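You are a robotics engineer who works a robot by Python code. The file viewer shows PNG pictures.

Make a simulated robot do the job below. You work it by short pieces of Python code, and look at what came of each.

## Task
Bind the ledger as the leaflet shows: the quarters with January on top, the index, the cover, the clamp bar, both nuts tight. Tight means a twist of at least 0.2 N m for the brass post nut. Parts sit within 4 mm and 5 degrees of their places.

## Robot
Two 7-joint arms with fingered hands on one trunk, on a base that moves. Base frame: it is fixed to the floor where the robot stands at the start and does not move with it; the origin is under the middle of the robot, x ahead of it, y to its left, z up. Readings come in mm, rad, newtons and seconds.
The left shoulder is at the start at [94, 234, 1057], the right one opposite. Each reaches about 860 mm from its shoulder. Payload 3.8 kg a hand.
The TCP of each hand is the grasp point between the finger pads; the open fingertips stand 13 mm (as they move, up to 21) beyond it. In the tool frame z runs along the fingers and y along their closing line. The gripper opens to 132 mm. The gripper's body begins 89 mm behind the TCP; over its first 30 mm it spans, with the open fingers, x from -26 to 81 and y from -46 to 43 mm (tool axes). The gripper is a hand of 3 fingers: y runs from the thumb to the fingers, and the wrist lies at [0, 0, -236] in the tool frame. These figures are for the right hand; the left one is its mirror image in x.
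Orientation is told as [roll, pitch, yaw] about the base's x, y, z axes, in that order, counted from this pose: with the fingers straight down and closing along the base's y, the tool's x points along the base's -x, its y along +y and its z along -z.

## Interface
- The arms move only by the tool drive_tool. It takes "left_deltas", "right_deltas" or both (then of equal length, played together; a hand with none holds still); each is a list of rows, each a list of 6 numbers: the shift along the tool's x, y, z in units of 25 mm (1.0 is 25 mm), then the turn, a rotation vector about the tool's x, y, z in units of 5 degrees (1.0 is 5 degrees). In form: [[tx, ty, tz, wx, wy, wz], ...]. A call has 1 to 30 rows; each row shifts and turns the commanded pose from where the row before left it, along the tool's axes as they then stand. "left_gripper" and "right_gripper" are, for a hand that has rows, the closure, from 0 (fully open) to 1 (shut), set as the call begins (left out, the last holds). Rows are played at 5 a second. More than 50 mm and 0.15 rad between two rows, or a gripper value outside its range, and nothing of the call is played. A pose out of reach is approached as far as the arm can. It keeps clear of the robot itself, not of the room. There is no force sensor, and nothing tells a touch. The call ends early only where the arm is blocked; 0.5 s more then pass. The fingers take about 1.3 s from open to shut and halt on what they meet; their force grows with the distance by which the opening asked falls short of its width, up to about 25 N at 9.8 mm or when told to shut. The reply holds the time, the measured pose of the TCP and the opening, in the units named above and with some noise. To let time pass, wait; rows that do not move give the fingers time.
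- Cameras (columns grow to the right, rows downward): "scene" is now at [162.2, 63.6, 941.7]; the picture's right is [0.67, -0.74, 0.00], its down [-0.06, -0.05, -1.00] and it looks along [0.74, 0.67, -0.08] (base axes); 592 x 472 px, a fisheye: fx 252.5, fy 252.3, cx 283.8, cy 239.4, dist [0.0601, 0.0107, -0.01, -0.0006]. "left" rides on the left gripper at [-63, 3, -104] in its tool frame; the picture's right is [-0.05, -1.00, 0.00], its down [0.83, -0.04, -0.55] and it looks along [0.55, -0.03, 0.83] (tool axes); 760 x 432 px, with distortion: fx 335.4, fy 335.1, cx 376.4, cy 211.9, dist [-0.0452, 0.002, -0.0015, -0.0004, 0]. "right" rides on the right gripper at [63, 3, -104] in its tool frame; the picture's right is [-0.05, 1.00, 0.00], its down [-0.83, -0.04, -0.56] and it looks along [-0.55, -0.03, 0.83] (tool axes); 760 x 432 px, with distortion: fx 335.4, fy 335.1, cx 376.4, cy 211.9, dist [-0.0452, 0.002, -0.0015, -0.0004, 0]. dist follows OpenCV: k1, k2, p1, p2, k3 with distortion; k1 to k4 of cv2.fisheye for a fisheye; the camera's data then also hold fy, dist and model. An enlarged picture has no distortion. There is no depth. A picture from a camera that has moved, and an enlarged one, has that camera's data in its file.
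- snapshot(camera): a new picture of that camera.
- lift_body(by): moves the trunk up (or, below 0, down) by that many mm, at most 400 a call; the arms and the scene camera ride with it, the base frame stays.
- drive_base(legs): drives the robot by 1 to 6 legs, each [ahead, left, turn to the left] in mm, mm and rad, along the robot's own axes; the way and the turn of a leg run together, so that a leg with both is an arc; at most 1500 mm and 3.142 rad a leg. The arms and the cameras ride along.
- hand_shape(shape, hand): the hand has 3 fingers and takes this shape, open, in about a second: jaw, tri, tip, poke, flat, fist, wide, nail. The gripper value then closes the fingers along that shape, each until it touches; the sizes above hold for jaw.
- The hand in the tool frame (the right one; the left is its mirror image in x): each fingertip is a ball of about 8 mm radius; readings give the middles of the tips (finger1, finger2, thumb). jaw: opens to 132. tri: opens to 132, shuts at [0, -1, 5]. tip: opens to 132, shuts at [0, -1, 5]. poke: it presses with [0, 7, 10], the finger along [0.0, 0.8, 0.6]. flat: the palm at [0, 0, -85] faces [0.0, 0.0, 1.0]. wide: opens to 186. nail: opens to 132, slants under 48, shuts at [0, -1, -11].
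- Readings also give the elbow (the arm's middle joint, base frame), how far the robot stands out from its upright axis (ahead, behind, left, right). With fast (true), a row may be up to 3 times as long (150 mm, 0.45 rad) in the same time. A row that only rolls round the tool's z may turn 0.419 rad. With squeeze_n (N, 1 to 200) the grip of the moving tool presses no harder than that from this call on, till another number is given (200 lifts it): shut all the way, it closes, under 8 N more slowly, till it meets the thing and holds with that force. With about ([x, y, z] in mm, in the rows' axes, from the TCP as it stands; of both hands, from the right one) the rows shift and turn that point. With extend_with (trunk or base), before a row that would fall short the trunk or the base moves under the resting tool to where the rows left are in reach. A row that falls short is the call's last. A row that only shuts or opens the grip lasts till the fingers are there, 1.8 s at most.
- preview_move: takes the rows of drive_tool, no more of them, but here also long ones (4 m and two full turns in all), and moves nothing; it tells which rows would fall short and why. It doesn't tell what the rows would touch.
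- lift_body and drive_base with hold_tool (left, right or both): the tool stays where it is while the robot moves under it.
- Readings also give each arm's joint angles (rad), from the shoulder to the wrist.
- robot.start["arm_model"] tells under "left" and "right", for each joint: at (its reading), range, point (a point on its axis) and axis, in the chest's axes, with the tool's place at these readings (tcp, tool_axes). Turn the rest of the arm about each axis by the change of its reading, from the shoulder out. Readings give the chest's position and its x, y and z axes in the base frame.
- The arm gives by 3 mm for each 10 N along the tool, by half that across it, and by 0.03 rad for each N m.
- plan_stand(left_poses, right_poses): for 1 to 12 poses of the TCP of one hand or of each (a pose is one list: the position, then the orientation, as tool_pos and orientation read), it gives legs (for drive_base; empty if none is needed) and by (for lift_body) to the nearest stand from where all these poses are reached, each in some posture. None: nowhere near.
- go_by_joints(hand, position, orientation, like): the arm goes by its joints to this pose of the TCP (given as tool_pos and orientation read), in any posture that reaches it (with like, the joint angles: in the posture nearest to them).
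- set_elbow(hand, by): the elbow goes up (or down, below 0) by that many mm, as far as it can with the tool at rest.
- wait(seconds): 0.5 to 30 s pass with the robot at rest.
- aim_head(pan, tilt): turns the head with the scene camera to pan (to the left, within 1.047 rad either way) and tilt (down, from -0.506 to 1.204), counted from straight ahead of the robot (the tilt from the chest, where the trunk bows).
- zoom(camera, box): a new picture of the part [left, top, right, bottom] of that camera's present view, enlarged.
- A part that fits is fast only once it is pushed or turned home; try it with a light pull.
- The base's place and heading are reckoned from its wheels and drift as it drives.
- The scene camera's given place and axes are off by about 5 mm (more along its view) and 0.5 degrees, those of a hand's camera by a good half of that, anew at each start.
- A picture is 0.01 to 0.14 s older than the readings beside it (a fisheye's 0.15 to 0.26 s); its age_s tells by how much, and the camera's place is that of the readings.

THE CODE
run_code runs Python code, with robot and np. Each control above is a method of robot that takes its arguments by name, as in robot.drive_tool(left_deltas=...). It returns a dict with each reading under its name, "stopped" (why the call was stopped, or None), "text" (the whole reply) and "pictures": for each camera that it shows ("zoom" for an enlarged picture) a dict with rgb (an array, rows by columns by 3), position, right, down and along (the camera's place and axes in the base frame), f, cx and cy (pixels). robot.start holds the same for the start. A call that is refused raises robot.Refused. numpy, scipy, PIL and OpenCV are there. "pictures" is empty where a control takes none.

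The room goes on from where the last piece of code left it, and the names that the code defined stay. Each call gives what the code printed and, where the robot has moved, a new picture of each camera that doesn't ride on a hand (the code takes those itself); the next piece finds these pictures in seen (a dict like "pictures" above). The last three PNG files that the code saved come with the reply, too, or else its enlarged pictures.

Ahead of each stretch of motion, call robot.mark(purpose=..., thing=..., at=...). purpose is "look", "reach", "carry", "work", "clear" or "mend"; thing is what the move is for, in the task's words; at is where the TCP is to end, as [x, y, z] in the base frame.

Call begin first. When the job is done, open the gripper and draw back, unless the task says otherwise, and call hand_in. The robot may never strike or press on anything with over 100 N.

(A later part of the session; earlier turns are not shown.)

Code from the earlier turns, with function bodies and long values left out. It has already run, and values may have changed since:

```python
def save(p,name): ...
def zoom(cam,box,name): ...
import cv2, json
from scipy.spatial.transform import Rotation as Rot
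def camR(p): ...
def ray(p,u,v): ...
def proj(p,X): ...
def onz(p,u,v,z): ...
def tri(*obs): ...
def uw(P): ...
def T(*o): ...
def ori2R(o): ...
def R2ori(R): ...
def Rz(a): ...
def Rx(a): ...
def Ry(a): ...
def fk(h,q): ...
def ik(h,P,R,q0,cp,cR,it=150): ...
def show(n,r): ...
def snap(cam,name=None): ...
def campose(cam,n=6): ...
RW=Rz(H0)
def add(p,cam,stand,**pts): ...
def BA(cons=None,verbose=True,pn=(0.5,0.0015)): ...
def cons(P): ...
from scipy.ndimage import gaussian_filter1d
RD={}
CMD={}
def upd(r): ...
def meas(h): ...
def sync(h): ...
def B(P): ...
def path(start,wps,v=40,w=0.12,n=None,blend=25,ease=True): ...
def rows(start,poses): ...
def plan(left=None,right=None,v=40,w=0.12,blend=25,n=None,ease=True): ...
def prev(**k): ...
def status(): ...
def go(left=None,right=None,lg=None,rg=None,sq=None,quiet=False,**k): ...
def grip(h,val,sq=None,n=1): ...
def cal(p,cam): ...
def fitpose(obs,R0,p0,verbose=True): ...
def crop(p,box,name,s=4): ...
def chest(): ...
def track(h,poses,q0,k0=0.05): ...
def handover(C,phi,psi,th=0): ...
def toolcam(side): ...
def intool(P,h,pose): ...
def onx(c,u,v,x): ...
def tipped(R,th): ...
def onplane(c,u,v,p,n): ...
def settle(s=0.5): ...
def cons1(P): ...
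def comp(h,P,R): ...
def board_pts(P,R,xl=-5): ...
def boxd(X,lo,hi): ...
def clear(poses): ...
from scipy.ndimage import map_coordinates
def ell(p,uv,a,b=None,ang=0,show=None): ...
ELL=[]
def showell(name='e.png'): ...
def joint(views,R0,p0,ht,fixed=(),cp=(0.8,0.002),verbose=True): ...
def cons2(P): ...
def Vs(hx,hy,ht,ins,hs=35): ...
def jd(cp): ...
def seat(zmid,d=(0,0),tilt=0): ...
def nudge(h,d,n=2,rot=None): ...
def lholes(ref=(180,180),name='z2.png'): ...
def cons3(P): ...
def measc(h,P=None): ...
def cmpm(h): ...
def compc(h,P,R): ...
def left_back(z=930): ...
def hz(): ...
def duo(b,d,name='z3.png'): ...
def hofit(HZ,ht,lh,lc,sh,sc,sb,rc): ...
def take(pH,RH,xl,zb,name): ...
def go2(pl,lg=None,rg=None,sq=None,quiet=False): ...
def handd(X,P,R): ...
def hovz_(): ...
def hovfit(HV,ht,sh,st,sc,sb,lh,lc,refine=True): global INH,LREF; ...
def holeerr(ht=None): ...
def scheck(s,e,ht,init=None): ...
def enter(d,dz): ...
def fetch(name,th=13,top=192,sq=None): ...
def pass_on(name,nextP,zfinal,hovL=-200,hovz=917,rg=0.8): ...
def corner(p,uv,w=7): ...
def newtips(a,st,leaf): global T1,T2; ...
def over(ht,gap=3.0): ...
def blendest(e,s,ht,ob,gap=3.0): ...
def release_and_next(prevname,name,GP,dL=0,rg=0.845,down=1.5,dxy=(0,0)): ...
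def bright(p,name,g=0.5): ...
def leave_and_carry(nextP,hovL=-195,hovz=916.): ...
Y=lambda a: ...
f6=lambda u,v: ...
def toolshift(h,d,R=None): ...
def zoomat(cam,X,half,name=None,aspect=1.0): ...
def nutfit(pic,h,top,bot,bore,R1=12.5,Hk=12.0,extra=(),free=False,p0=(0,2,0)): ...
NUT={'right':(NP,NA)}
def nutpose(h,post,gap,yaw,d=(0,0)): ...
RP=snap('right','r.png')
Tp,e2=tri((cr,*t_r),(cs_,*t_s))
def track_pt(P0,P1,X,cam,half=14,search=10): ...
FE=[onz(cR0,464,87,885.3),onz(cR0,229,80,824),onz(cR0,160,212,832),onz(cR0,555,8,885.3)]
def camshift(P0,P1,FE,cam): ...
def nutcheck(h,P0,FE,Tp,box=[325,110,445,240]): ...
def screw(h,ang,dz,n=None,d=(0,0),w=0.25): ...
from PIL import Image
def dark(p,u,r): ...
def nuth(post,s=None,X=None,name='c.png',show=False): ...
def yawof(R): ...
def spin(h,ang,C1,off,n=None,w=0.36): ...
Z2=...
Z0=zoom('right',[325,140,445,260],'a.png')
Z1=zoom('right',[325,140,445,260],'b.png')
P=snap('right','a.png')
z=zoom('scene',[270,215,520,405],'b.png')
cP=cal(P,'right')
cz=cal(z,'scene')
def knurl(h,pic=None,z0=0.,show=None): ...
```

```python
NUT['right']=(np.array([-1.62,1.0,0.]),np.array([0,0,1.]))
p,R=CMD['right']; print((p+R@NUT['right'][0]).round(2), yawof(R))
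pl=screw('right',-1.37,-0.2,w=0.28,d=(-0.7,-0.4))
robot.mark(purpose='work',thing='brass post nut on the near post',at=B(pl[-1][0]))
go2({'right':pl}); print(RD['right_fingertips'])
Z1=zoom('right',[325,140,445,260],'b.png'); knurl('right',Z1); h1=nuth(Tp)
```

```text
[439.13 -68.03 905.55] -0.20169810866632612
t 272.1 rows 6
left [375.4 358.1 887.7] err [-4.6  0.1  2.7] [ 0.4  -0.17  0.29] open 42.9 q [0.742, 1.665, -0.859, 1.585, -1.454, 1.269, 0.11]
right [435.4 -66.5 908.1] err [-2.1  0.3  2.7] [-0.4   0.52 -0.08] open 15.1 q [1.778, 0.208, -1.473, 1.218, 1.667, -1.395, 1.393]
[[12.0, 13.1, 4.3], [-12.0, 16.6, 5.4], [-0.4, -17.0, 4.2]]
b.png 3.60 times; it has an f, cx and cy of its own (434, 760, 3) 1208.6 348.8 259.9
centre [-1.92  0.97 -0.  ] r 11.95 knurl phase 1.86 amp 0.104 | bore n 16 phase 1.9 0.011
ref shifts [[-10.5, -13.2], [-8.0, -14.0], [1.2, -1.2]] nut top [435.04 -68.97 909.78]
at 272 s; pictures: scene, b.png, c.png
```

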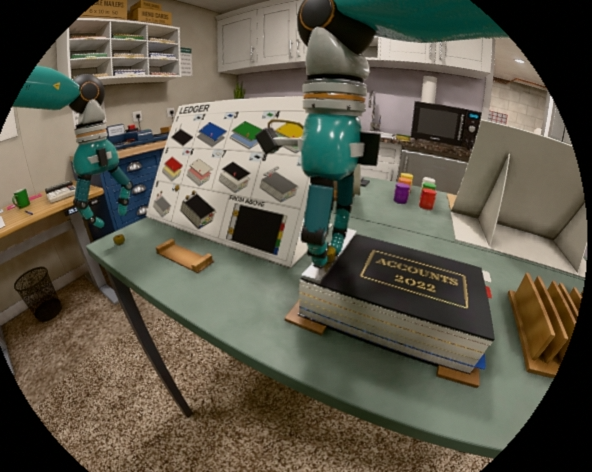

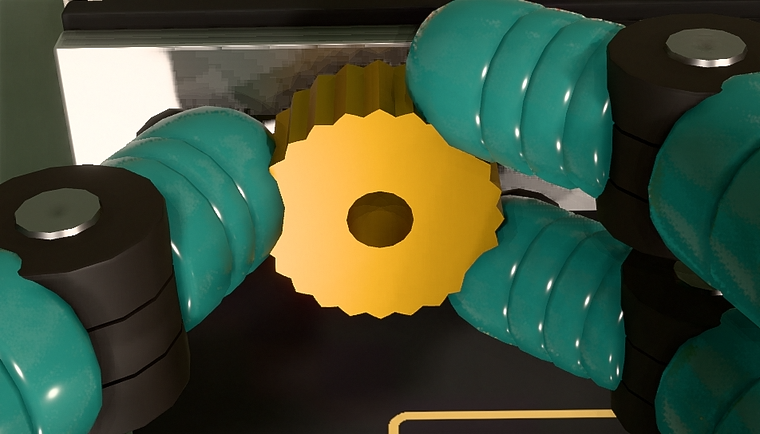

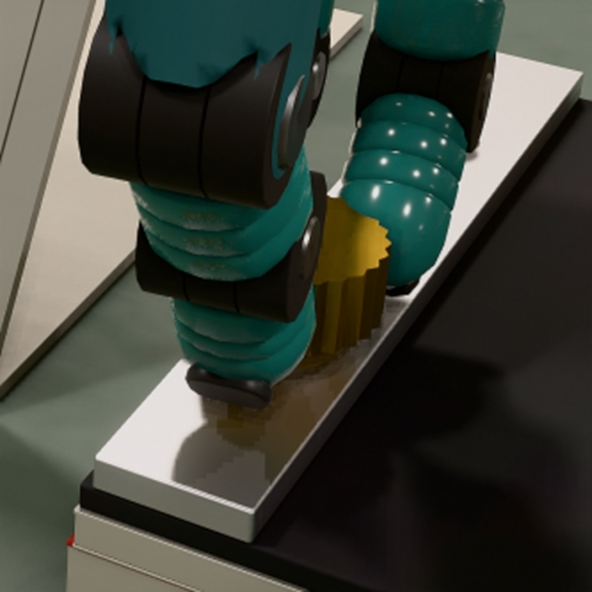

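```python
pl=screw('right',-1.40,-0.2,w=0.28,d=(0,-0.4))
robot.mark(purpose='work',thing='brass post nut on the near post',at=B(pl[-1][0]))
go2({'right':pl}); print(RD['right_fingertips'])
Z1=zoom('right',[325,140,445,260],'b.png'); knurl('right',Z1); h1=nuth(Tp)
```

```text
t 273.8 rows 6
left [376.1 357.3 888.8] err [-3.9 -0.7  3.8] [ 0.4  -0.06  0.29] open 42.9 q [0.742, 1.667, -0.857, 1.585, -1.452, 1.269, 0.11]
right [438.9 -67.1 907. ] err [-0.9  0.4  1.8] [-0.13  0.44 -0.48] open 15.1 q [1.81, 0.211, -1.515, 1.21, 1.712, -1.361, 2.784]
[[11.8, 13.1, 3.7], [-12.0, 16.6, 5.4], [-0.4, -17.0, 4.2]]
b.png 3.60 times; it has an f, cx and cy of its own (434, 760, 3) 1208.6 348.8 259.9
centre [-1.91  1.06  0.  ] r 11.92 knurl phase 2.25 amp 0.089 | bore n 16 phase 2.2 0.01
ref shifts [[-8.2, -12.0], [-10.5, -11.5], [-8.0, -12.0], [-0.8, -4.8], [1.0, -0.2]] nut top [435.47 -70.2  907.89]
at 274 s; pictures: scene, b.png, c.png
```

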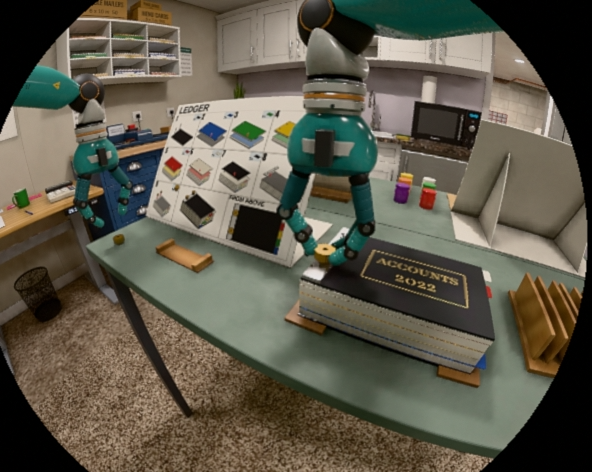

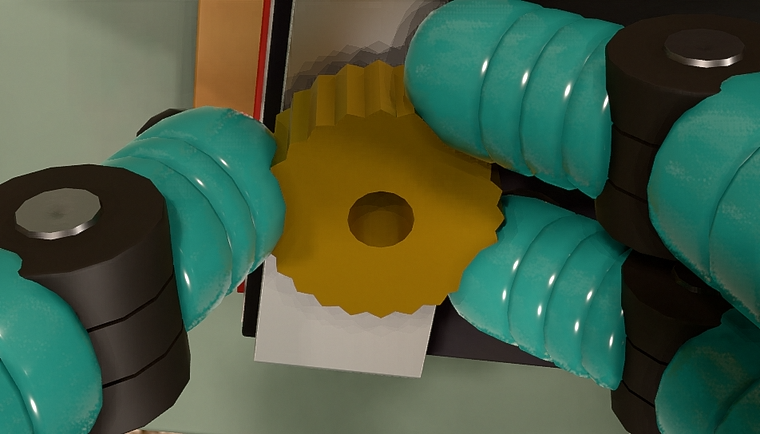

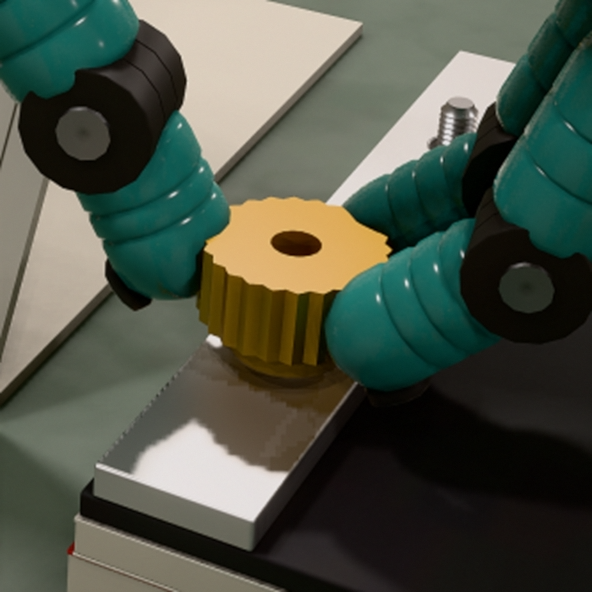

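```python
p,R=CMD['right']; C=p+R@NUT['right'][0]; print(C.round(2))
pl=[CMD['right']]+spin('right',5.62,[C[0],C[1]+0.3,C[2]+0.4],NUT['right'][0])
robot.mark(purpose='work',thing='brass post nut on the near post (new grip)',at=B(pl[-1][0]))
go2({'right':pl},rg=0.70); print(RD['right_fingertips'])
Z1=zoom('right',[325,140,445,260],'b.png'); knurl('right',Z1); h1=nuth(Tp)
```

```text
[438.43 -68.83 905.15]
t 278.8 rows 18
left [376.  356.8 889.2] err [-4.  -1.2  4.2] [ 0.4  -0.17  0.29] open 42.9 q [0.742, 1.665, -0.859, 1.583, -1.454, 1.269, 0.11]
right [440.2 -69.3 909.2] err [-0.1 -0.9  3.6] [-0.01  0.46  0.05] open 40.6 q [1.73, 0.209, -1.4, 1.213, 1.597, -1.449, -2.84]
[[12.1, 26.9, 4.5], [-11.8, 27.1, 4.7], [0.4, -29.1, 3.8]]
b.png 3.60 times; it has an f, cx and cy of its own (434, 760, 3) 1208.6 348.8 259.9
centre [-1.92 -0.29  0.  ] r 11.85 knurl phase 9.13 amp 0.135 | bore n 16 phase 9.5 0.012
ref shifts [[-7.0, -12.5], [-9.0, -12.0], [-7.0, -12.8], [1.8, -1.2]] nut top [435.49 -70.24 907.91]
at 279 s; pictures: scene, b.png, c.png
```

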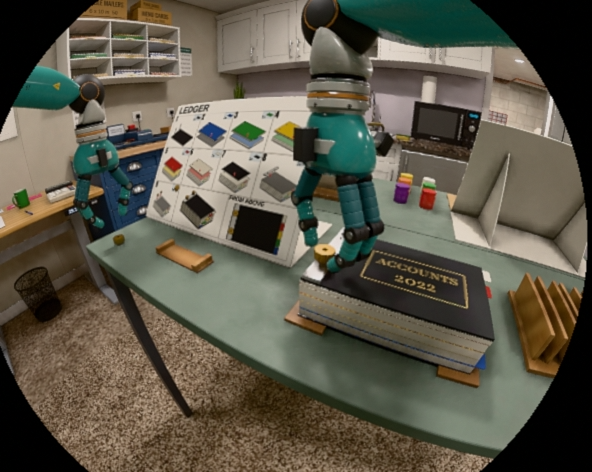

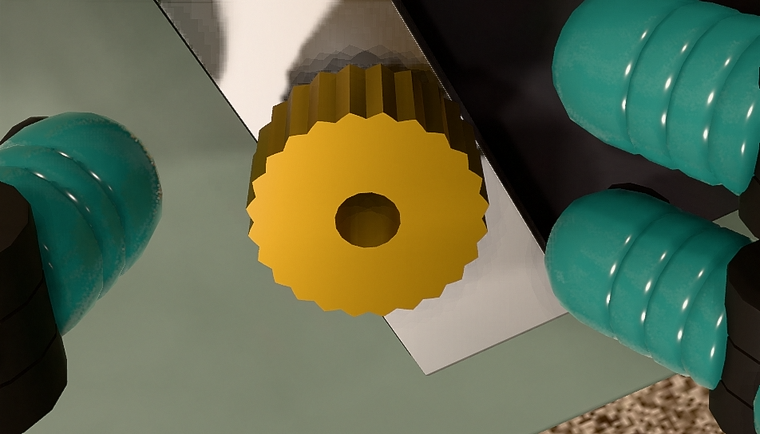

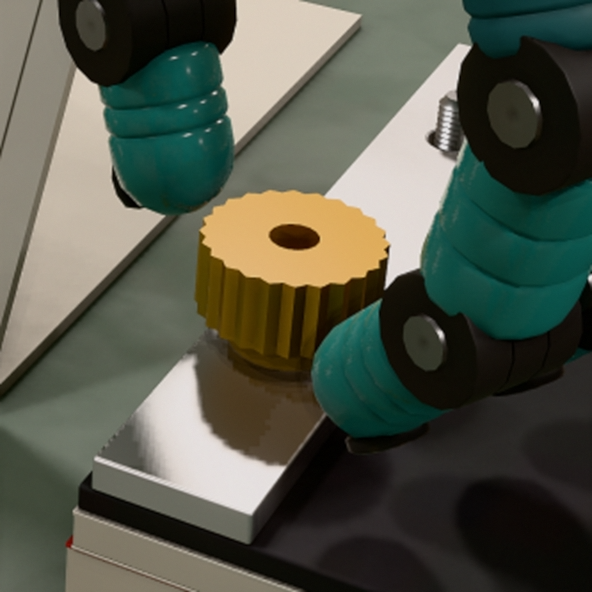

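```python
p,R=CMD['right']; p1=p+R@np.array([-0.5,-0.9,0.3])
robot.mark(purpose='work',thing='brass post nut on the near post',at=B(p1))
go2({'right':[(p1,R)]*5},rg=1.0,sq=200,quiet=True); print(RD['right_fingertips'])
c0_,k0=knurl('right')
NUT['right']=(np.array([-1.75,0.9,0.]),np.array([0,0,1.]))
tot=0
for i in range(4):
    pl=screw('right',-1.35,-0.15,w=0.28); go2({'right':pl},quiet=True); tot+=1.35
    print(round(tot,2),RD['right_fingertips'],(meas('right')[0]-CMD['right'][0]).round(1),np.degrees(Rot.from_matrix(meas('right')[1]@CMD['right'][1].T).as_rotvec()).round(2))
    Z1=zoom('right',[325,140,445,260],'b.png'); c1_,k1=knurl('right',Z1); dk=(k1-k0+7.5)%15-7.5; print('dk',round(dk,2))
    if dk<-1.2 or dk>2.5: break
    k0=k1
h1=nuth(Tp)
```

```text
[[11.9, 14.0, 6.4], [-11.9, 18.3, 5.3], [-0.1, -17.9, 3.4]]
centre [-1.58  0.74  0.  ] r 11.88 knurl phase 9.1 amp 0.137 | bore n 16 phase 9.3 0.009
1.35 [[11.6, 7.1, 3.4], [-11.7, 18.7, 5.2], [-0.2, -13.5, 3.4]] [-0.3 -4.9  3. ] [-0.36  0.4  -0.08]
b.png 3.60 times; it has an f, cx and cy of its own (434, 760, 3) 1208.6 348.8 259.9
centre [-2.    1.96  0.  ] r 11.82 knurl phase 3.73 amp 0.027 | bore n 9 phase 3.6 0.022
dk -5.37
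ref shifts [[-14.0, -10.5], [-12.2, -11.0]] nut top [435.2  -69.42 911.6 ]
at 282 s; pictures: scene, b.png, c.png
```

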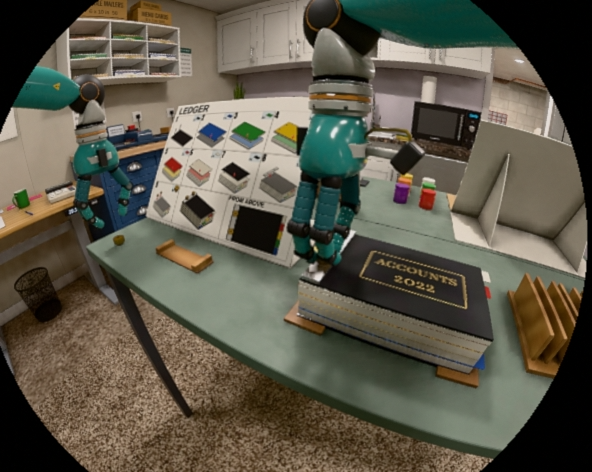

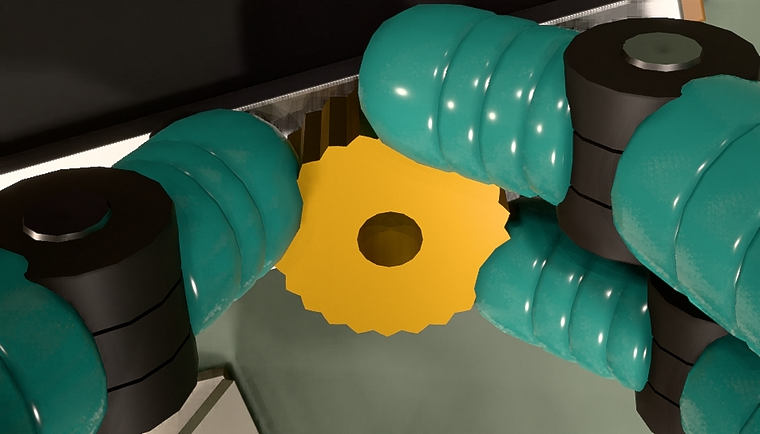

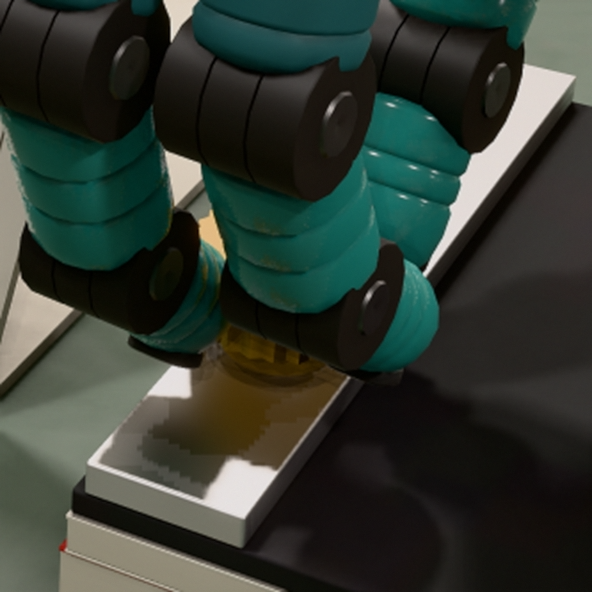

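```python
def knurl(h,pic=None,z0=0.,u=None):
    pic=pic or robot.zoom(camera=h,box=[325,140,445,260] if h=='right' else [315,140,435,260])['pictures']['zoom']
    pm,Rm=measc(h,pic); ct=intool(pic,h,(pm,Rm)); im=np.asarray(pic['rgb']).astype(np.float32)
    if u is None:
        br=((im[...,0]>1.1*im[...,1])&(im[...,2]<0.55*im[...,1])&(im[...,0]>60)).astype(np.float32)
        u0=proj(ct,[0,0.6,z0])[0]; g=cv2.GaussianBlur(im[...,0],(0,0),12); ring=cv2.GaussianBlur(im[...,0],(0,0),45); sc=g-ring
        x0,y0=int(u0[0]),int(u0[1]); w=sc[y0-60:y0+61,x0-60:x0+61]; j=np.unravel_index(w.argmin(),w.shape); u=(x0-60+j[1],y0-60+j[0])
    b=ell(pic,u,33,28); b=ell(pic,b,33,28); o,d=ray(ct,*b); C=o+d*(z0-o[2])/d[2]
    th=np.radians(np.arange(0,360,0.5))
    def edge(r0,r1):
        rr=np.linspace(r0,r1,80); X=C+np.stack([np.outer(np.cos(th),rr),np.outer(np.sin(th),rr),np.zeros((len(th),80))],-1).reshape(-1,3)
        U=proj(ct,X); V=np.stack([map_coordinates(cv2.GaussianBlur(im[...,k],(0,0),0.7),[U[:,1],U[:,0]],order=1,mode='nearest') for k in range(3)],-1).reshape(len(th),80,3)
        g=gaussian_filter1d(np.linalg.norm(np.gradient(V,axis=1),axis=2),2,axis=1); return rr[g.argmax(1)]
    e=edge(10.6,13.2); e0=e-gaussian_filter1d(e,20,mode='wrap'); a=(np.clip(e0,-.5,.5)*np.exp(24j*th)).mean()
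    eb=edge(2.8,3.9); eb0=np.clip(eb-gaussian_filter1d(eb,30,mode='wrap'),-.12,.12); sb_=(eb0*np.exp(16j*th)).mean()
    k=np.degrees(np.angle(a))/24%15; pb_=np.degrees(np.angle(sb_))/16%22.5
    ph=min((k+15*i for i in range(3)),key=lambda x:abs((x-pb_+11.25)%22.5-11.25))
    wy=(np.degrees(yawof(Rm))-ph)%45
    print('centre',C.round(2),'r',np.median(e).round(2),'knurl',k.round(2),abs(a).round(3),'bore',pb_.round(1),abs(sb_).round(3),'| in hand',ph.round(1),'in room (mod 45, falls when turned clockwise)',wy.round(1)); ELL.clear()
    return C,ph,wy
knurl('right',Z1); knurl('right')
P=snap('right','a.png'); z2=zoom('scene',[275,235,375,345],'c.png'); zz=zoom('scene',[270,215,520,405],'b.png')
```

```text
centre [-4.34  1.88  0.  ] r 11.88 knurl 2.4 0.078 bore 2.9 0.011 | in hand 2.4 in room (mod 45, falls when turned clockwise) 26.9
centre [-4.34  1.88 -0.  ] r 11.88 knurl 2.53 0.083 bore 3.0 0.011 | in hand 2.5 in room (mod 45, falls when turned clockwise) 26.8
c.png 4.94 times; it has an f, cx and cy of its own (592, 592, 3) 1246.9 73.0 22.1
b.png 1.50 times; it has an f, cx and cy of its own (592, 592, 3) 379.2 23.3 120.7
at 282 s; pictures: a.png, c.png, b.png
```

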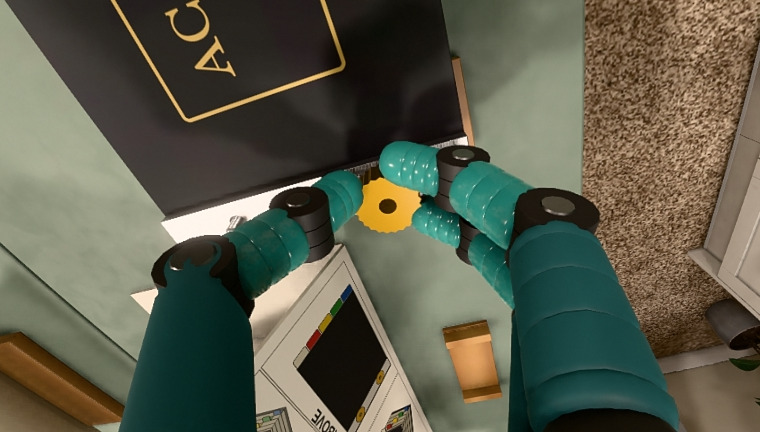

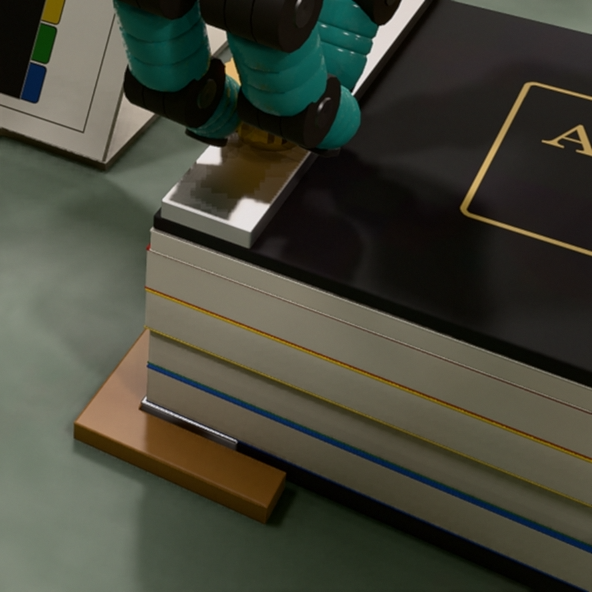

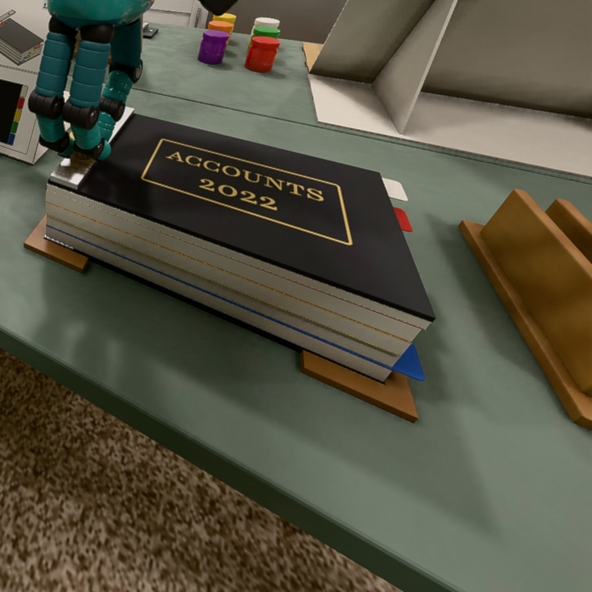

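```python
NUT['right']=(np.array([-4.3,1.9,0.]),np.array([0,0,1.]))
p,R=CMD['right']; print((p+R@NUT['right'][0]).round(2))
pl=screw('right',-0.21,0,n=3,d=(0,-1.2))
robot.mark(purpose='work',thing='brass post nut on the near post (tighten)',at=B(pl[-1][0]))
go2({'right':pl}); print(RD['right_fingertips'])
Z1=zoom('right',[325,140,445,260],'b.png'); knurl('right',Z1); s=zoomat('scene',Tp+[0,0,2],20,'c.png')
```

```text
[438.07 -64.63 905.1 ]
t 282.7 rows 3
left [376.6 358.1 888.3] err [-3.4  0.1  3.3] [ 0.4  -0.17  0.29] open 42.9 q [0.742, 1.663, -0.859, 1.583, -1.456, 1.271, 0.11]
right [437.4 -74.6 908.4] err [-0.4 -4.1  3.3] [-0.43  0.55 -0.02] open 16.1 q [1.742, 0.223, -1.428, 1.239, 1.62, -1.431, -1.269]
[[11.6, 7.1, 3.4], [-11.7, 18.7, 5.2], [-0.2, -13.5, 3.4]]
b.png 3.60 times; it has an f, cx and cy of its own (434, 760, 3) 1208.6 348.8 259.9
centre [-4.21  1.83  0.  ] r 11.92 knurl 2.73 0.087 bore 3.4 0.011 | in hand 2.7 in room (mod 45, falls when turned clockwise) 14.7
at 283 s; pictures: scene, b.png, c.png
```

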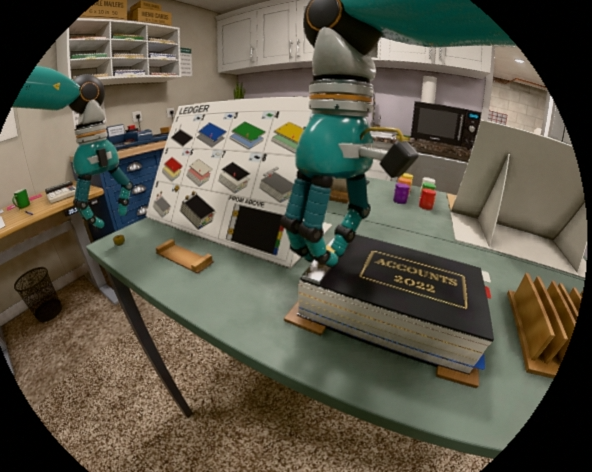

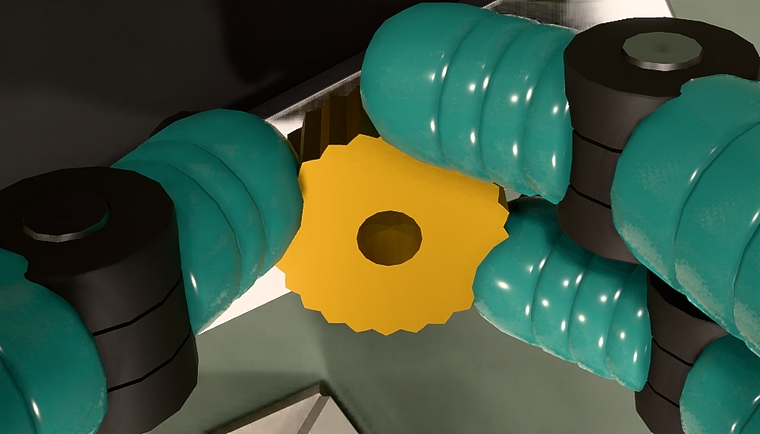

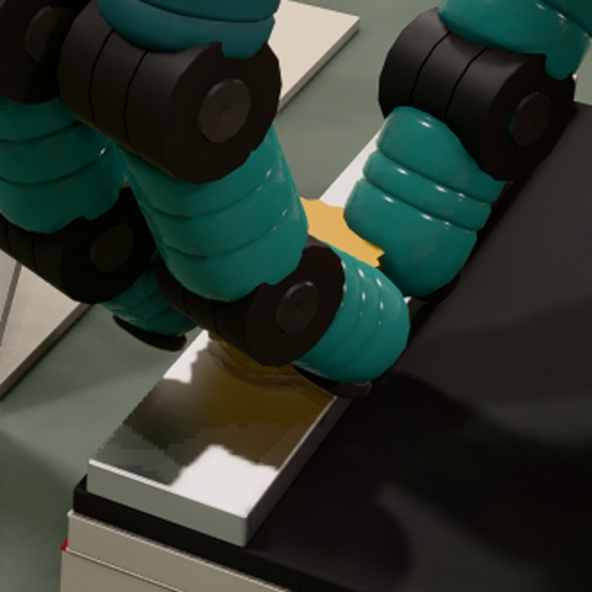

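```python
NUT['right']=(np.array([-4.2,1.85,0.]),np.array([0,0,1.]))
def errs(h): return (meas(h)[0]-CMD[h][0]).round(1),np.degrees(Rot.from_matrix(meas(h)[1]@CMD[h][1].T).as_rotvec()).round(2)
ph0=2.7
robot.mark(purpose='work',thing='brass post nut on the near post (tighten)',at=B(CMD['right'][0]))
for i in range(6):
    pl=screw('right',-0.62,-0.05,w=0.25,d=(0.2,-2.8) if i==0 else (0,0)); go2({'right':pl},quiet=True)
    print(i,RD['right_fingertips'],*errs('right'),RD['right_joint angles'][6])
    Z1=zoom('right',[325,140,445,260],'b.png'); c1_,ph,wy=knurl('right',Z1); dk=(ph-ph0+22.5)%45-22.5; print('dk',round(dk,2))
    if abs(dk)>1.5 or np.linalg.norm(c1_[:2]-NUT['right'][0][:2])>1.0: break
    ph0=ph
s=zoomat('scene',Tp+[0,0,2],20,'c.png')
```

```text
0 [[12.1, 9.1, 3.1], [-12.4, 20.2, 5.4], [-0.4, -13.4, 2.7]] [-1.4 -0.6  2.8] [-0.05  0.61 -0.02] -0.632
b.png 3.60 times; it has an f, cx and cy of its own (434, 760, 3) 1208.6 348.8 259.9
centre [-4.48  2.47  0.  ] r 11.88 knurl 1.27 0.101 bore 2.4 0.011 | in hand 1.3 in room (mod 45, falls when turned clockwise) 25.6
dk -1.43
1 [[11.6, 8.8, 3.8], [-11.7, 19.1, 4.3], [-0.4, -13.4, 2.7]] [-2.5 -0.4  3.6] [0.   0.41 0.33] -0.01
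b.png 3.60 times; it has an f, cx and cy of its own (434, 760, 3) 1208.6 348.8 259.9
centre [-4.42  2.68  0.  ] r 11.82 knurl 0.66 0.092 bore 2.0 0.012 | in hand 0.7 in room (mod 45, falls when turned clockwise) 36.0
dk -0.61
2 [[11.6, 8.8, 3.8], [-11.7, 19.1, 4.3], [-0.4, -14.7, 3.2]] [-3.8  1.7  3.6] [-0.17  0.48  0.04] 0.609
b.png 3.60 times; it has an f, cx and cy of its own (434, 760, 3) 1208.6 348.8 259.9
centre [-4.44  2.55  0.  ] r 11.92 knurl 1.33 0.076 bore 2.3 0.012 | in hand 1.3 in room (mod 45, falls when turned clockwise) 44.5
dk 0.68
3 [[11.6, 8.8, 3.8], [-11.7, 19.1, 4.3], [-0.4, -14.7, 3.2]] [-4.   1.9  3.6] [0.02 0.24 0.15] 1.216
b.png 3.60 times; it has an f, cx and cy of its own (434, 760, 3) 1208.6 348.8 259.9
centre [-4.56  2.41  0.  ] r 11.85 knurl 1.82 0.09 bore 2.8 0.012 | in hand 1.8 in room (mod 45, falls when turned clockwise) 8.7
dk 0.49
4 [[11.6, 8.8, 3.8], [-11.7, 19.1, 4.3], [-0.4, -14.7, 3.2]] [-2.2  1.   3. ] [-0.05  0.15 -0.25] 1.833
b.png 3.60 times; it has an f, cx and cy of its own (434, 760, 3) 1208.6 348.8 259.9
centre [-4.59  2.37  0.  ] r 11.78 knurl 1.93 0.115 bore 2.6 0.013 | in hand 1.9 in room (mod 45, falls when turned clockwise) 17.6
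dk 0.11
5 [[11.6, 8.8, 3.8], [-11.7, 19.1, 4.3], [-0.4, -14.7, 3.2]] [0.2 1.4 4.4] [ 0.02  0.21 -0.25] 2.44
b.png 3.60 times; it has an f, cx and cy of its own (434, 760, 3) 1208.6 348.8 259.9
centre [-4.7   2.44  0.  ] r 11.75 knurl 1.79 0.092 bore 2.4 0.012 | in hand 1.8 in room (mod 45, falls when turned clockwise) 27.2
dk -0.15
at 290 s; pictures: scene, b.png, c.png
```

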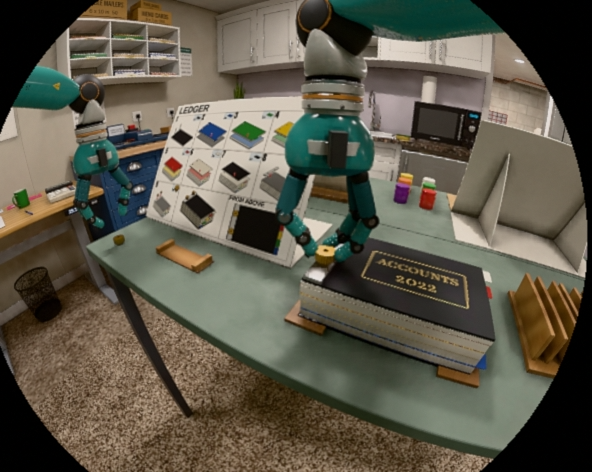

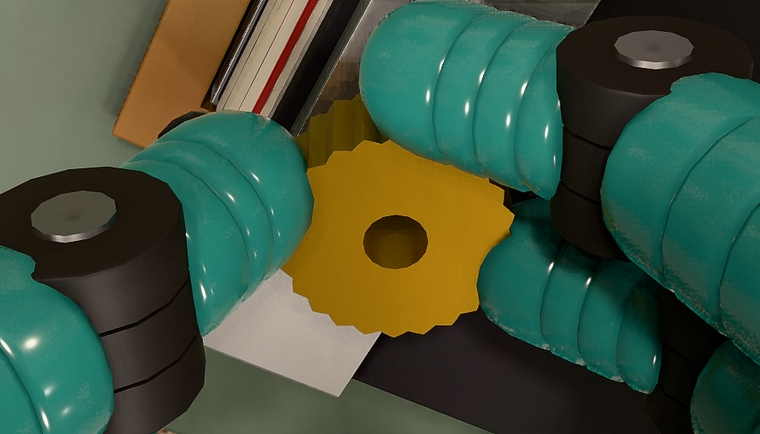

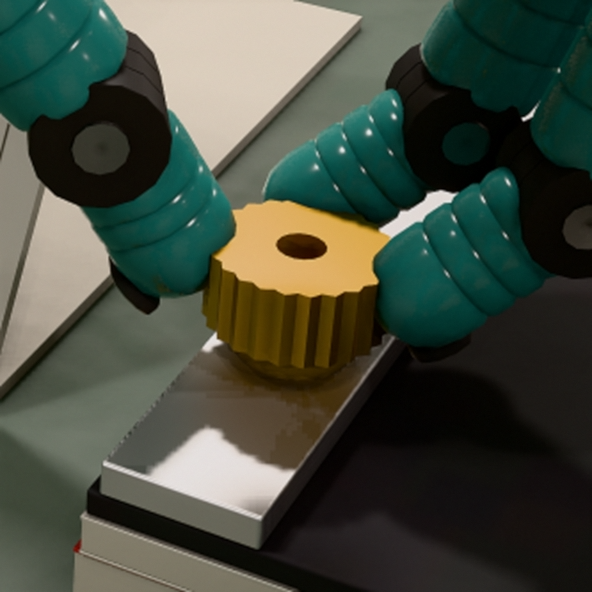

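```python
h1=nuth(Tp,s)
im=np.asarray(s['rgb'])[170:450,150:430]; g=(255*(im/255.)**0.5).astype(np.uint8); Image.fromarray(g).resize((1120,1120),Image.BICUBIC).save('d.png')
print(CMD['right'][0]+CMD['right'][1]@NUT['right'][0])
```

```text
ref shifts [[-0.8, -11.0], [-2.0, -10.8], [-1.0, -11.0], [0.8, -1.0]] nut top [435.46 -70.17 907.13]
[438.266 -68.742 904.803]
at 290 s; pictures: d.png
```

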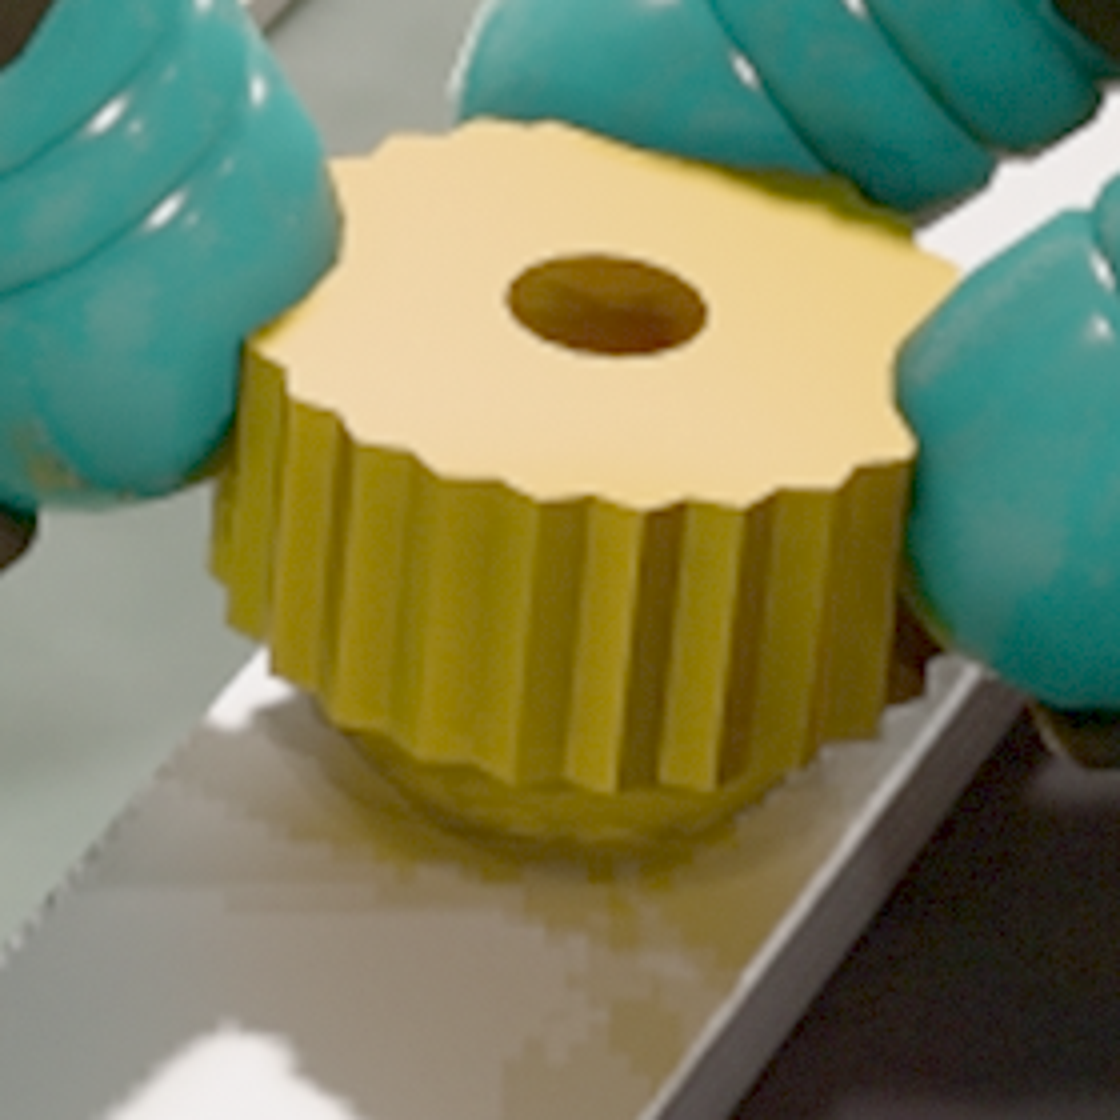

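```python
OFF=np.array([-1.2,0.8,0.])
pl=[CMD['right']]+spin('right',5.2,[437.8,-68.6,903.9],OFF)
robot.mark(purpose='work',thing='brass post nut on the near post (new grip)',at=B(pl[-1][0]))
go2({'right':pl},rg=0.70); print(RD['right_fingertips'])
Z1=zoom('right',[325,140,445,260],'b.png'); knurl('right',Z1); h1=nuth(Tp)
```

```text
t 294.9 rows 17
left [376.  358.5 890.1] err [-4.   0.5  5.1] [ 0.4  -0.17  0.29] open 42.9 q [0.742, 1.669, -0.857, 1.587, -1.452, 1.267, 0.11]
right [438.4 -69.6 908.8] err [-0.9 -1.   4.9] [-0.16  0.17 -0.06] open 40.7 q [1.742, 0.216, -1.414, 1.234, 1.602, -1.436, -2.742]
[[12.2, 28.0, 5.2], [-11.8, 27.9, 4.7], [-0.6, -29.2, 4.2]]
b.png 3.60 times; it has an f, cx and cy of its own (434, 760, 3) 1208.6 348.8 259.9
centre [-0.28 -0.43  0.  ] r 11.95 knurl 0.59 0.146 bore 8.1 0.013 | in hand 30.6 in room (mod 45, falls when turned clockwise) 26.6
ref shifts [[2.5, -10.8], [1.2, -10.8], [1.8, -11.0], [2.0, -1.8]] nut top [435.46 -70.15 907.17]
at 295 s; pictures: scene, b.png, c.png
```

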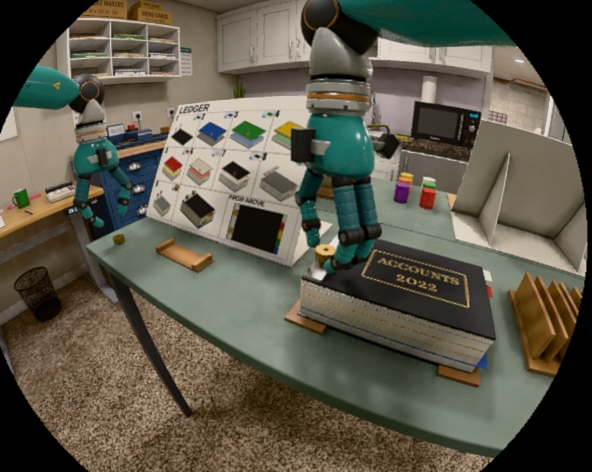

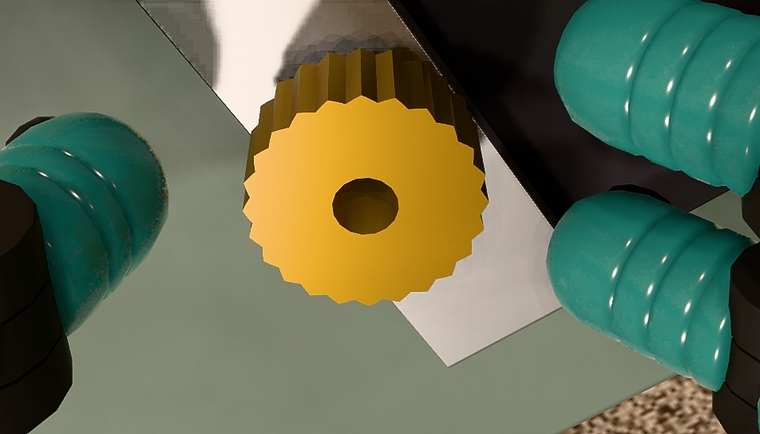

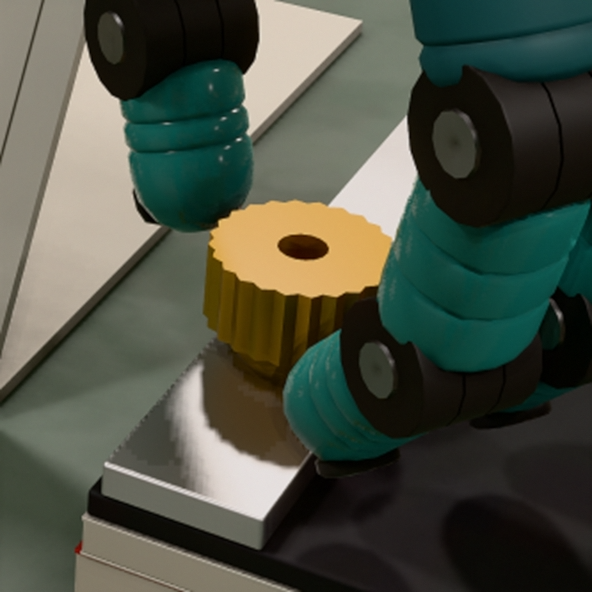

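```python
p,R=CMD['right']; p1=p+R@np.array([0.2,-1.1,1.0])
robot.mark(purpose='work',thing='brass post nut on the near post (tighten)',at=B(p1))
go2({'right':[(p1,R)]*6},rg=1.0,sq=200,quiet=True); print(RD['right_fingertips'],*errs('right'))
c0_,ph0,wy=knurl('right')
NUT['right']=(np.array([c0_[0],c0_[1],0.]),np.array([0,0,1.]))
for i in range(8):
    pl=screw('right',-0.62,-0.05,w=0.25); go2({'right':pl},quiet=True)
    print(i,RD['right_fingertips'],*errs('right'),RD['right_joint angles'][6])
    Z1=zoom('right',[325,140,445,260],'b.png'); c1_,ph,wy=knurl('right',Z1); dk=(ph-ph0+22.5)%45-22.5; print('dk',round(dk,2))
    if abs(dk)>2.5 or np.linalg.norm(c1_[:2]-NUT['right'][0][:2])>1.5: break
    ph0=ph; NUT['right']=(np.array([c1_[0],c1_[1],0.]),np.array([0,0,1.]))
s=zoomat('scene',Tp+[0,0,2],20,'c.png')
```

```text
[[11.8, 13.3, 5.2], [-12.4, 16.2, 5.1], [0.3, -16.5, 3.1]] [-0.2 -0.9  3.4] [-0.19  0.12 -0.35]
centre [-1.89  0.5   0.  ] r 12.11 knurl 0.32 0.152 bore 7.3 0.014 | in hand 30.3 in room (mod 45, falls when turned clockwise) 26.5
0 [[12.8, 12.9, 4.4], [-12.9, 15.9, 4.4], [0.2, -16.1, 3.4]] [ 0.8 -1.   3.4] [-0.33  0.36 -0.48] -2.128
b.png 3.60 times; it has an f, cx and cy of its own (434, 760, 3) 1208.6 348.8 259.9
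centre [-2.4   1.06 -0.  ] r 12.11 knurl 10.18 0.123 bore 2.3 0.012 | in hand 25.2 in room (mod 45, falls when turned clockwise) 41.1
dk -5.14
at 298 s; pictures: scene, b.png, c.png
```

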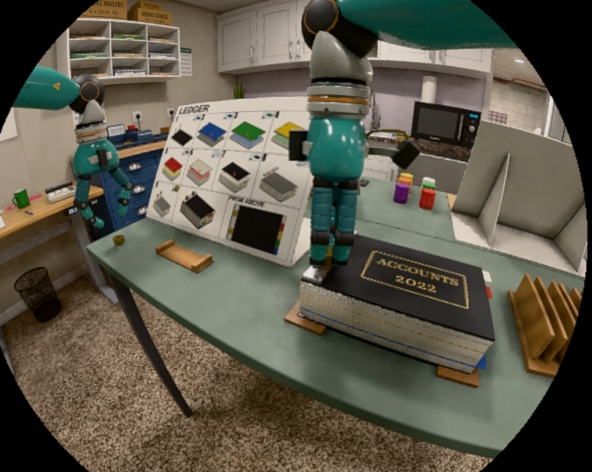

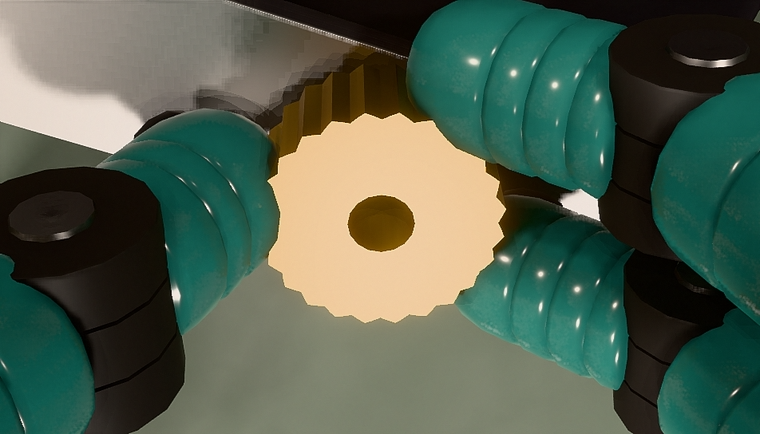

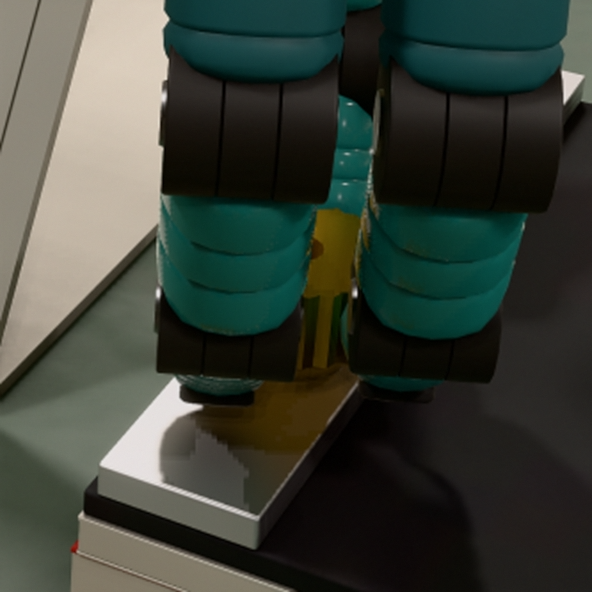

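```python
wy0=41.1
NUT['right']=(np.array([-2.3,1.0,0.]),np.array([0,0,1.]))
for i in range(10):
    pl=screw('right',-0.40,0,n=3); go2({'right':pl},quiet=True)
    print(i,RD['right_fingertips'],*errs('right'),RD['right_joint angles'][6])
    Z1=zoom('right',[325,140,445,260],'b.png'); c1_,ph,wy=knurl('right',Z1); dw=(wy0-wy+10)%45-10; print('nut turned',round(dw,1),'of 22.9')
    if dw<15 or np.linalg.norm(c1_[:2]-NUT['right'][0][:2])>1.5: break
    wy0=wy; NUT['right']=(np.array([c1_[0],c1_[1],0.]),np.array([0,0,1.]))
s=zoomat('scene',Tp+[0,0,2],20,'c.png')
```

```text
0 [[12.8, 12.9, 4.4], [-12.9, 15.9, 4.4], [0.2, -16.1, 3.4]] [ 1.1 -2.7  2.4] [-0.39  0.53 -0.19] -1.733
b.png 3.60 times; it has an f, cx and cy of its own (434, 760, 3) 1208.6 348.8 259.9
centre [-2.55  1.11  0.  ] r 12.11 knurl 9.8 0.118 bore 2.2 0.013 | in hand 24.8 in room (mod 45, falls when turned clockwise) 18.8
nut turned 22.3 of 22.9
1 [[12.8, 12.9, 4.4], [-12.9, 15.9, 4.4], [0.2, -16.1, 3.4]] [ 1.7 -2.9  2.9] [-0.16  0.2  -0.13] -1.325
b.png 3.60 times; it has an f, cx and cy of its own (434, 760, 3) 1208.6 348.8 259.9
centre [-2.58  0.9  -0.  ] r 12.11 knurl 9.65 0.122 bore 2.0 0.012 | in hand 24.7 in room (mod 45, falls when turned clockwise) 41.1
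nut turned 22.7 of 22.9
2 [[12.8, 12.9, 4.4], [-12.9, 15.9, 4.4], [0.2, -16.1, 3.4]] [ 0.4 -2.7  2.4] [-0.35  0.38 -0.48] -0.918
b.png 3.60 times; it has an f, cx and cy of its own (434, 760, 3) 1208.6 348.8 259.9
centre [-2.65  0.74  0.  ] r 12.18 knurl 9.75 0.132 bore 1.9 0.013 | in hand 24.7 in room (mod 45, falls when turned clockwise) 17.8
nut turned 23.3 of 22.9
3 [[11.8, 11.7, 4.0], [-12.9, 15.9, 4.4], [0.2, -16.1, 3.4]] [ 0.7 -3.6  3.4] [-0.44  0.39 -0.42] -0.513
b.png 3.60 times; it has an f, cx and cy of its own (434, 760, 3) 1208.6 348.8 259.9
centre [-2.78  0.68  0.  ] r 12.15 knurl 9.54 0.12 bore 1.8 0.012 | in hand 24.5 in room (mod 45, falls when turned clockwise) 40.1
nut turned 22.7 of 22.9
4 [[11.8, 11.7, 4.0], [-12.0, 16.3, 3.6], [0.2, -16.1, 3.4]] [-0.5 -4.1  2.8] [-0.45  0.14 -0.25] -0.108
b.png 3.60 times; it has an f, cx and cy of its own (434, 760, 3) 1208.6 348.8 259.9
centre [-2.87  0.44  0.  ] r 12.15 knurl 9.41 0.121 bore 1.7 0.013 | in hand 24.4 in room (mod 45, falls when turned clockwise) 17.5
nut turned 22.6 of 22.9
5 [[11.8, 11.7, 4.0], [-12.0, 16.3, 3.6], [0.2, -16.1, 3.4]] [-1.1 -3.   3. ] [-0.52  0.38 -0.3 ] 0.288
b.png 3.60 times; it has an f, cx and cy of its own (434, 760, 3) 1208.6 348.8 259.9
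centre [-2.92  0.57  0.  ] r 12.18 knurl 9.3 0.107 bore 1.2 0.012 | in hand 24.3 in room (mod 45, falls when turned clockwise) 39.4
nut turned 23.1 of 22.9
6 [[11.8, 11.7, 4.0], [-12.0, 16.3, 3.6], [0.2, -16.1, 3.4]] [-2.3 -2.2  2.9] [-0.47  0.27 -0.02] 0.682
b.png 3.60 times; it has an f, cx and cy of its own (434, 760, 3) 1208.6 348.8 259.9
centre [-2.92  0.67  0.  ] r 12.15 knurl 8.95 0.118 bore 1.4 0.012 | in hand 23.9 in room (mod 45, falls when turned clockwise) 17.2
nut turned 22.2 of 22.9
7 [[12.3, 12.9, 4.9], [-12.0, 16.3, 3.6], [0.2, -16.1, 3.4]] [-2.7 -2.1  3.5] [-0.47  0.51 -0.19] 1.08
b.png 3.60 times; it has an f, cx and cy of its own (434, 760, 3) 1208.6 348.8 259.9
centre [-2.84  0.76  0.  ] r 12.08 knurl 9.11 0.118 bore 1.5 0.012 | in hand 24.1 in room (mod 45, falls when turned clockwise) 39.1
nut turned 23.2 of 22.9
8 [[12.3, 11.7, 5.1], [-12.0, 16.3, 3.6], [0.2, -16.1, 3.4]] [-2.9 -1.4  3.4] [-0.24  0.59 -0.02] 1.464
b.png 3.60 times; it has an f, cx and cy of its own (434, 760, 3) 1208.6 348.8 259.9
centre [-3.05  0.9   0.  ] r 12.08 knurl 8.5 0.113 bore 0.7 0.012 | in hand 23.5 in room (mod 45, falls when turned clockwise) 16.9
nut turned 22.2 of 22.9
9 [[12.0, 13.2, 4.7], [-12.6, 16.2, 4.9], [0.2, -16.1, 3.4]] [-2.3 -1.8  2.1] [-0.17  0.54 -0.02] 1.862
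b.png 3.60 times; it has an f, cx and cy of its own (434, 760, 3) 1208.6 348.8 259.9
centre [-2.99  1.02  0.  ] r 12.08 knurl 8.56 0.112 bore 0.6 0.011 | in hand 23.6 in room (mod 45, falls when turned clockwise) 39.0
nut turned 22.9 of 22.9
at 308 s; pictures: scene, b.png, c.png
```

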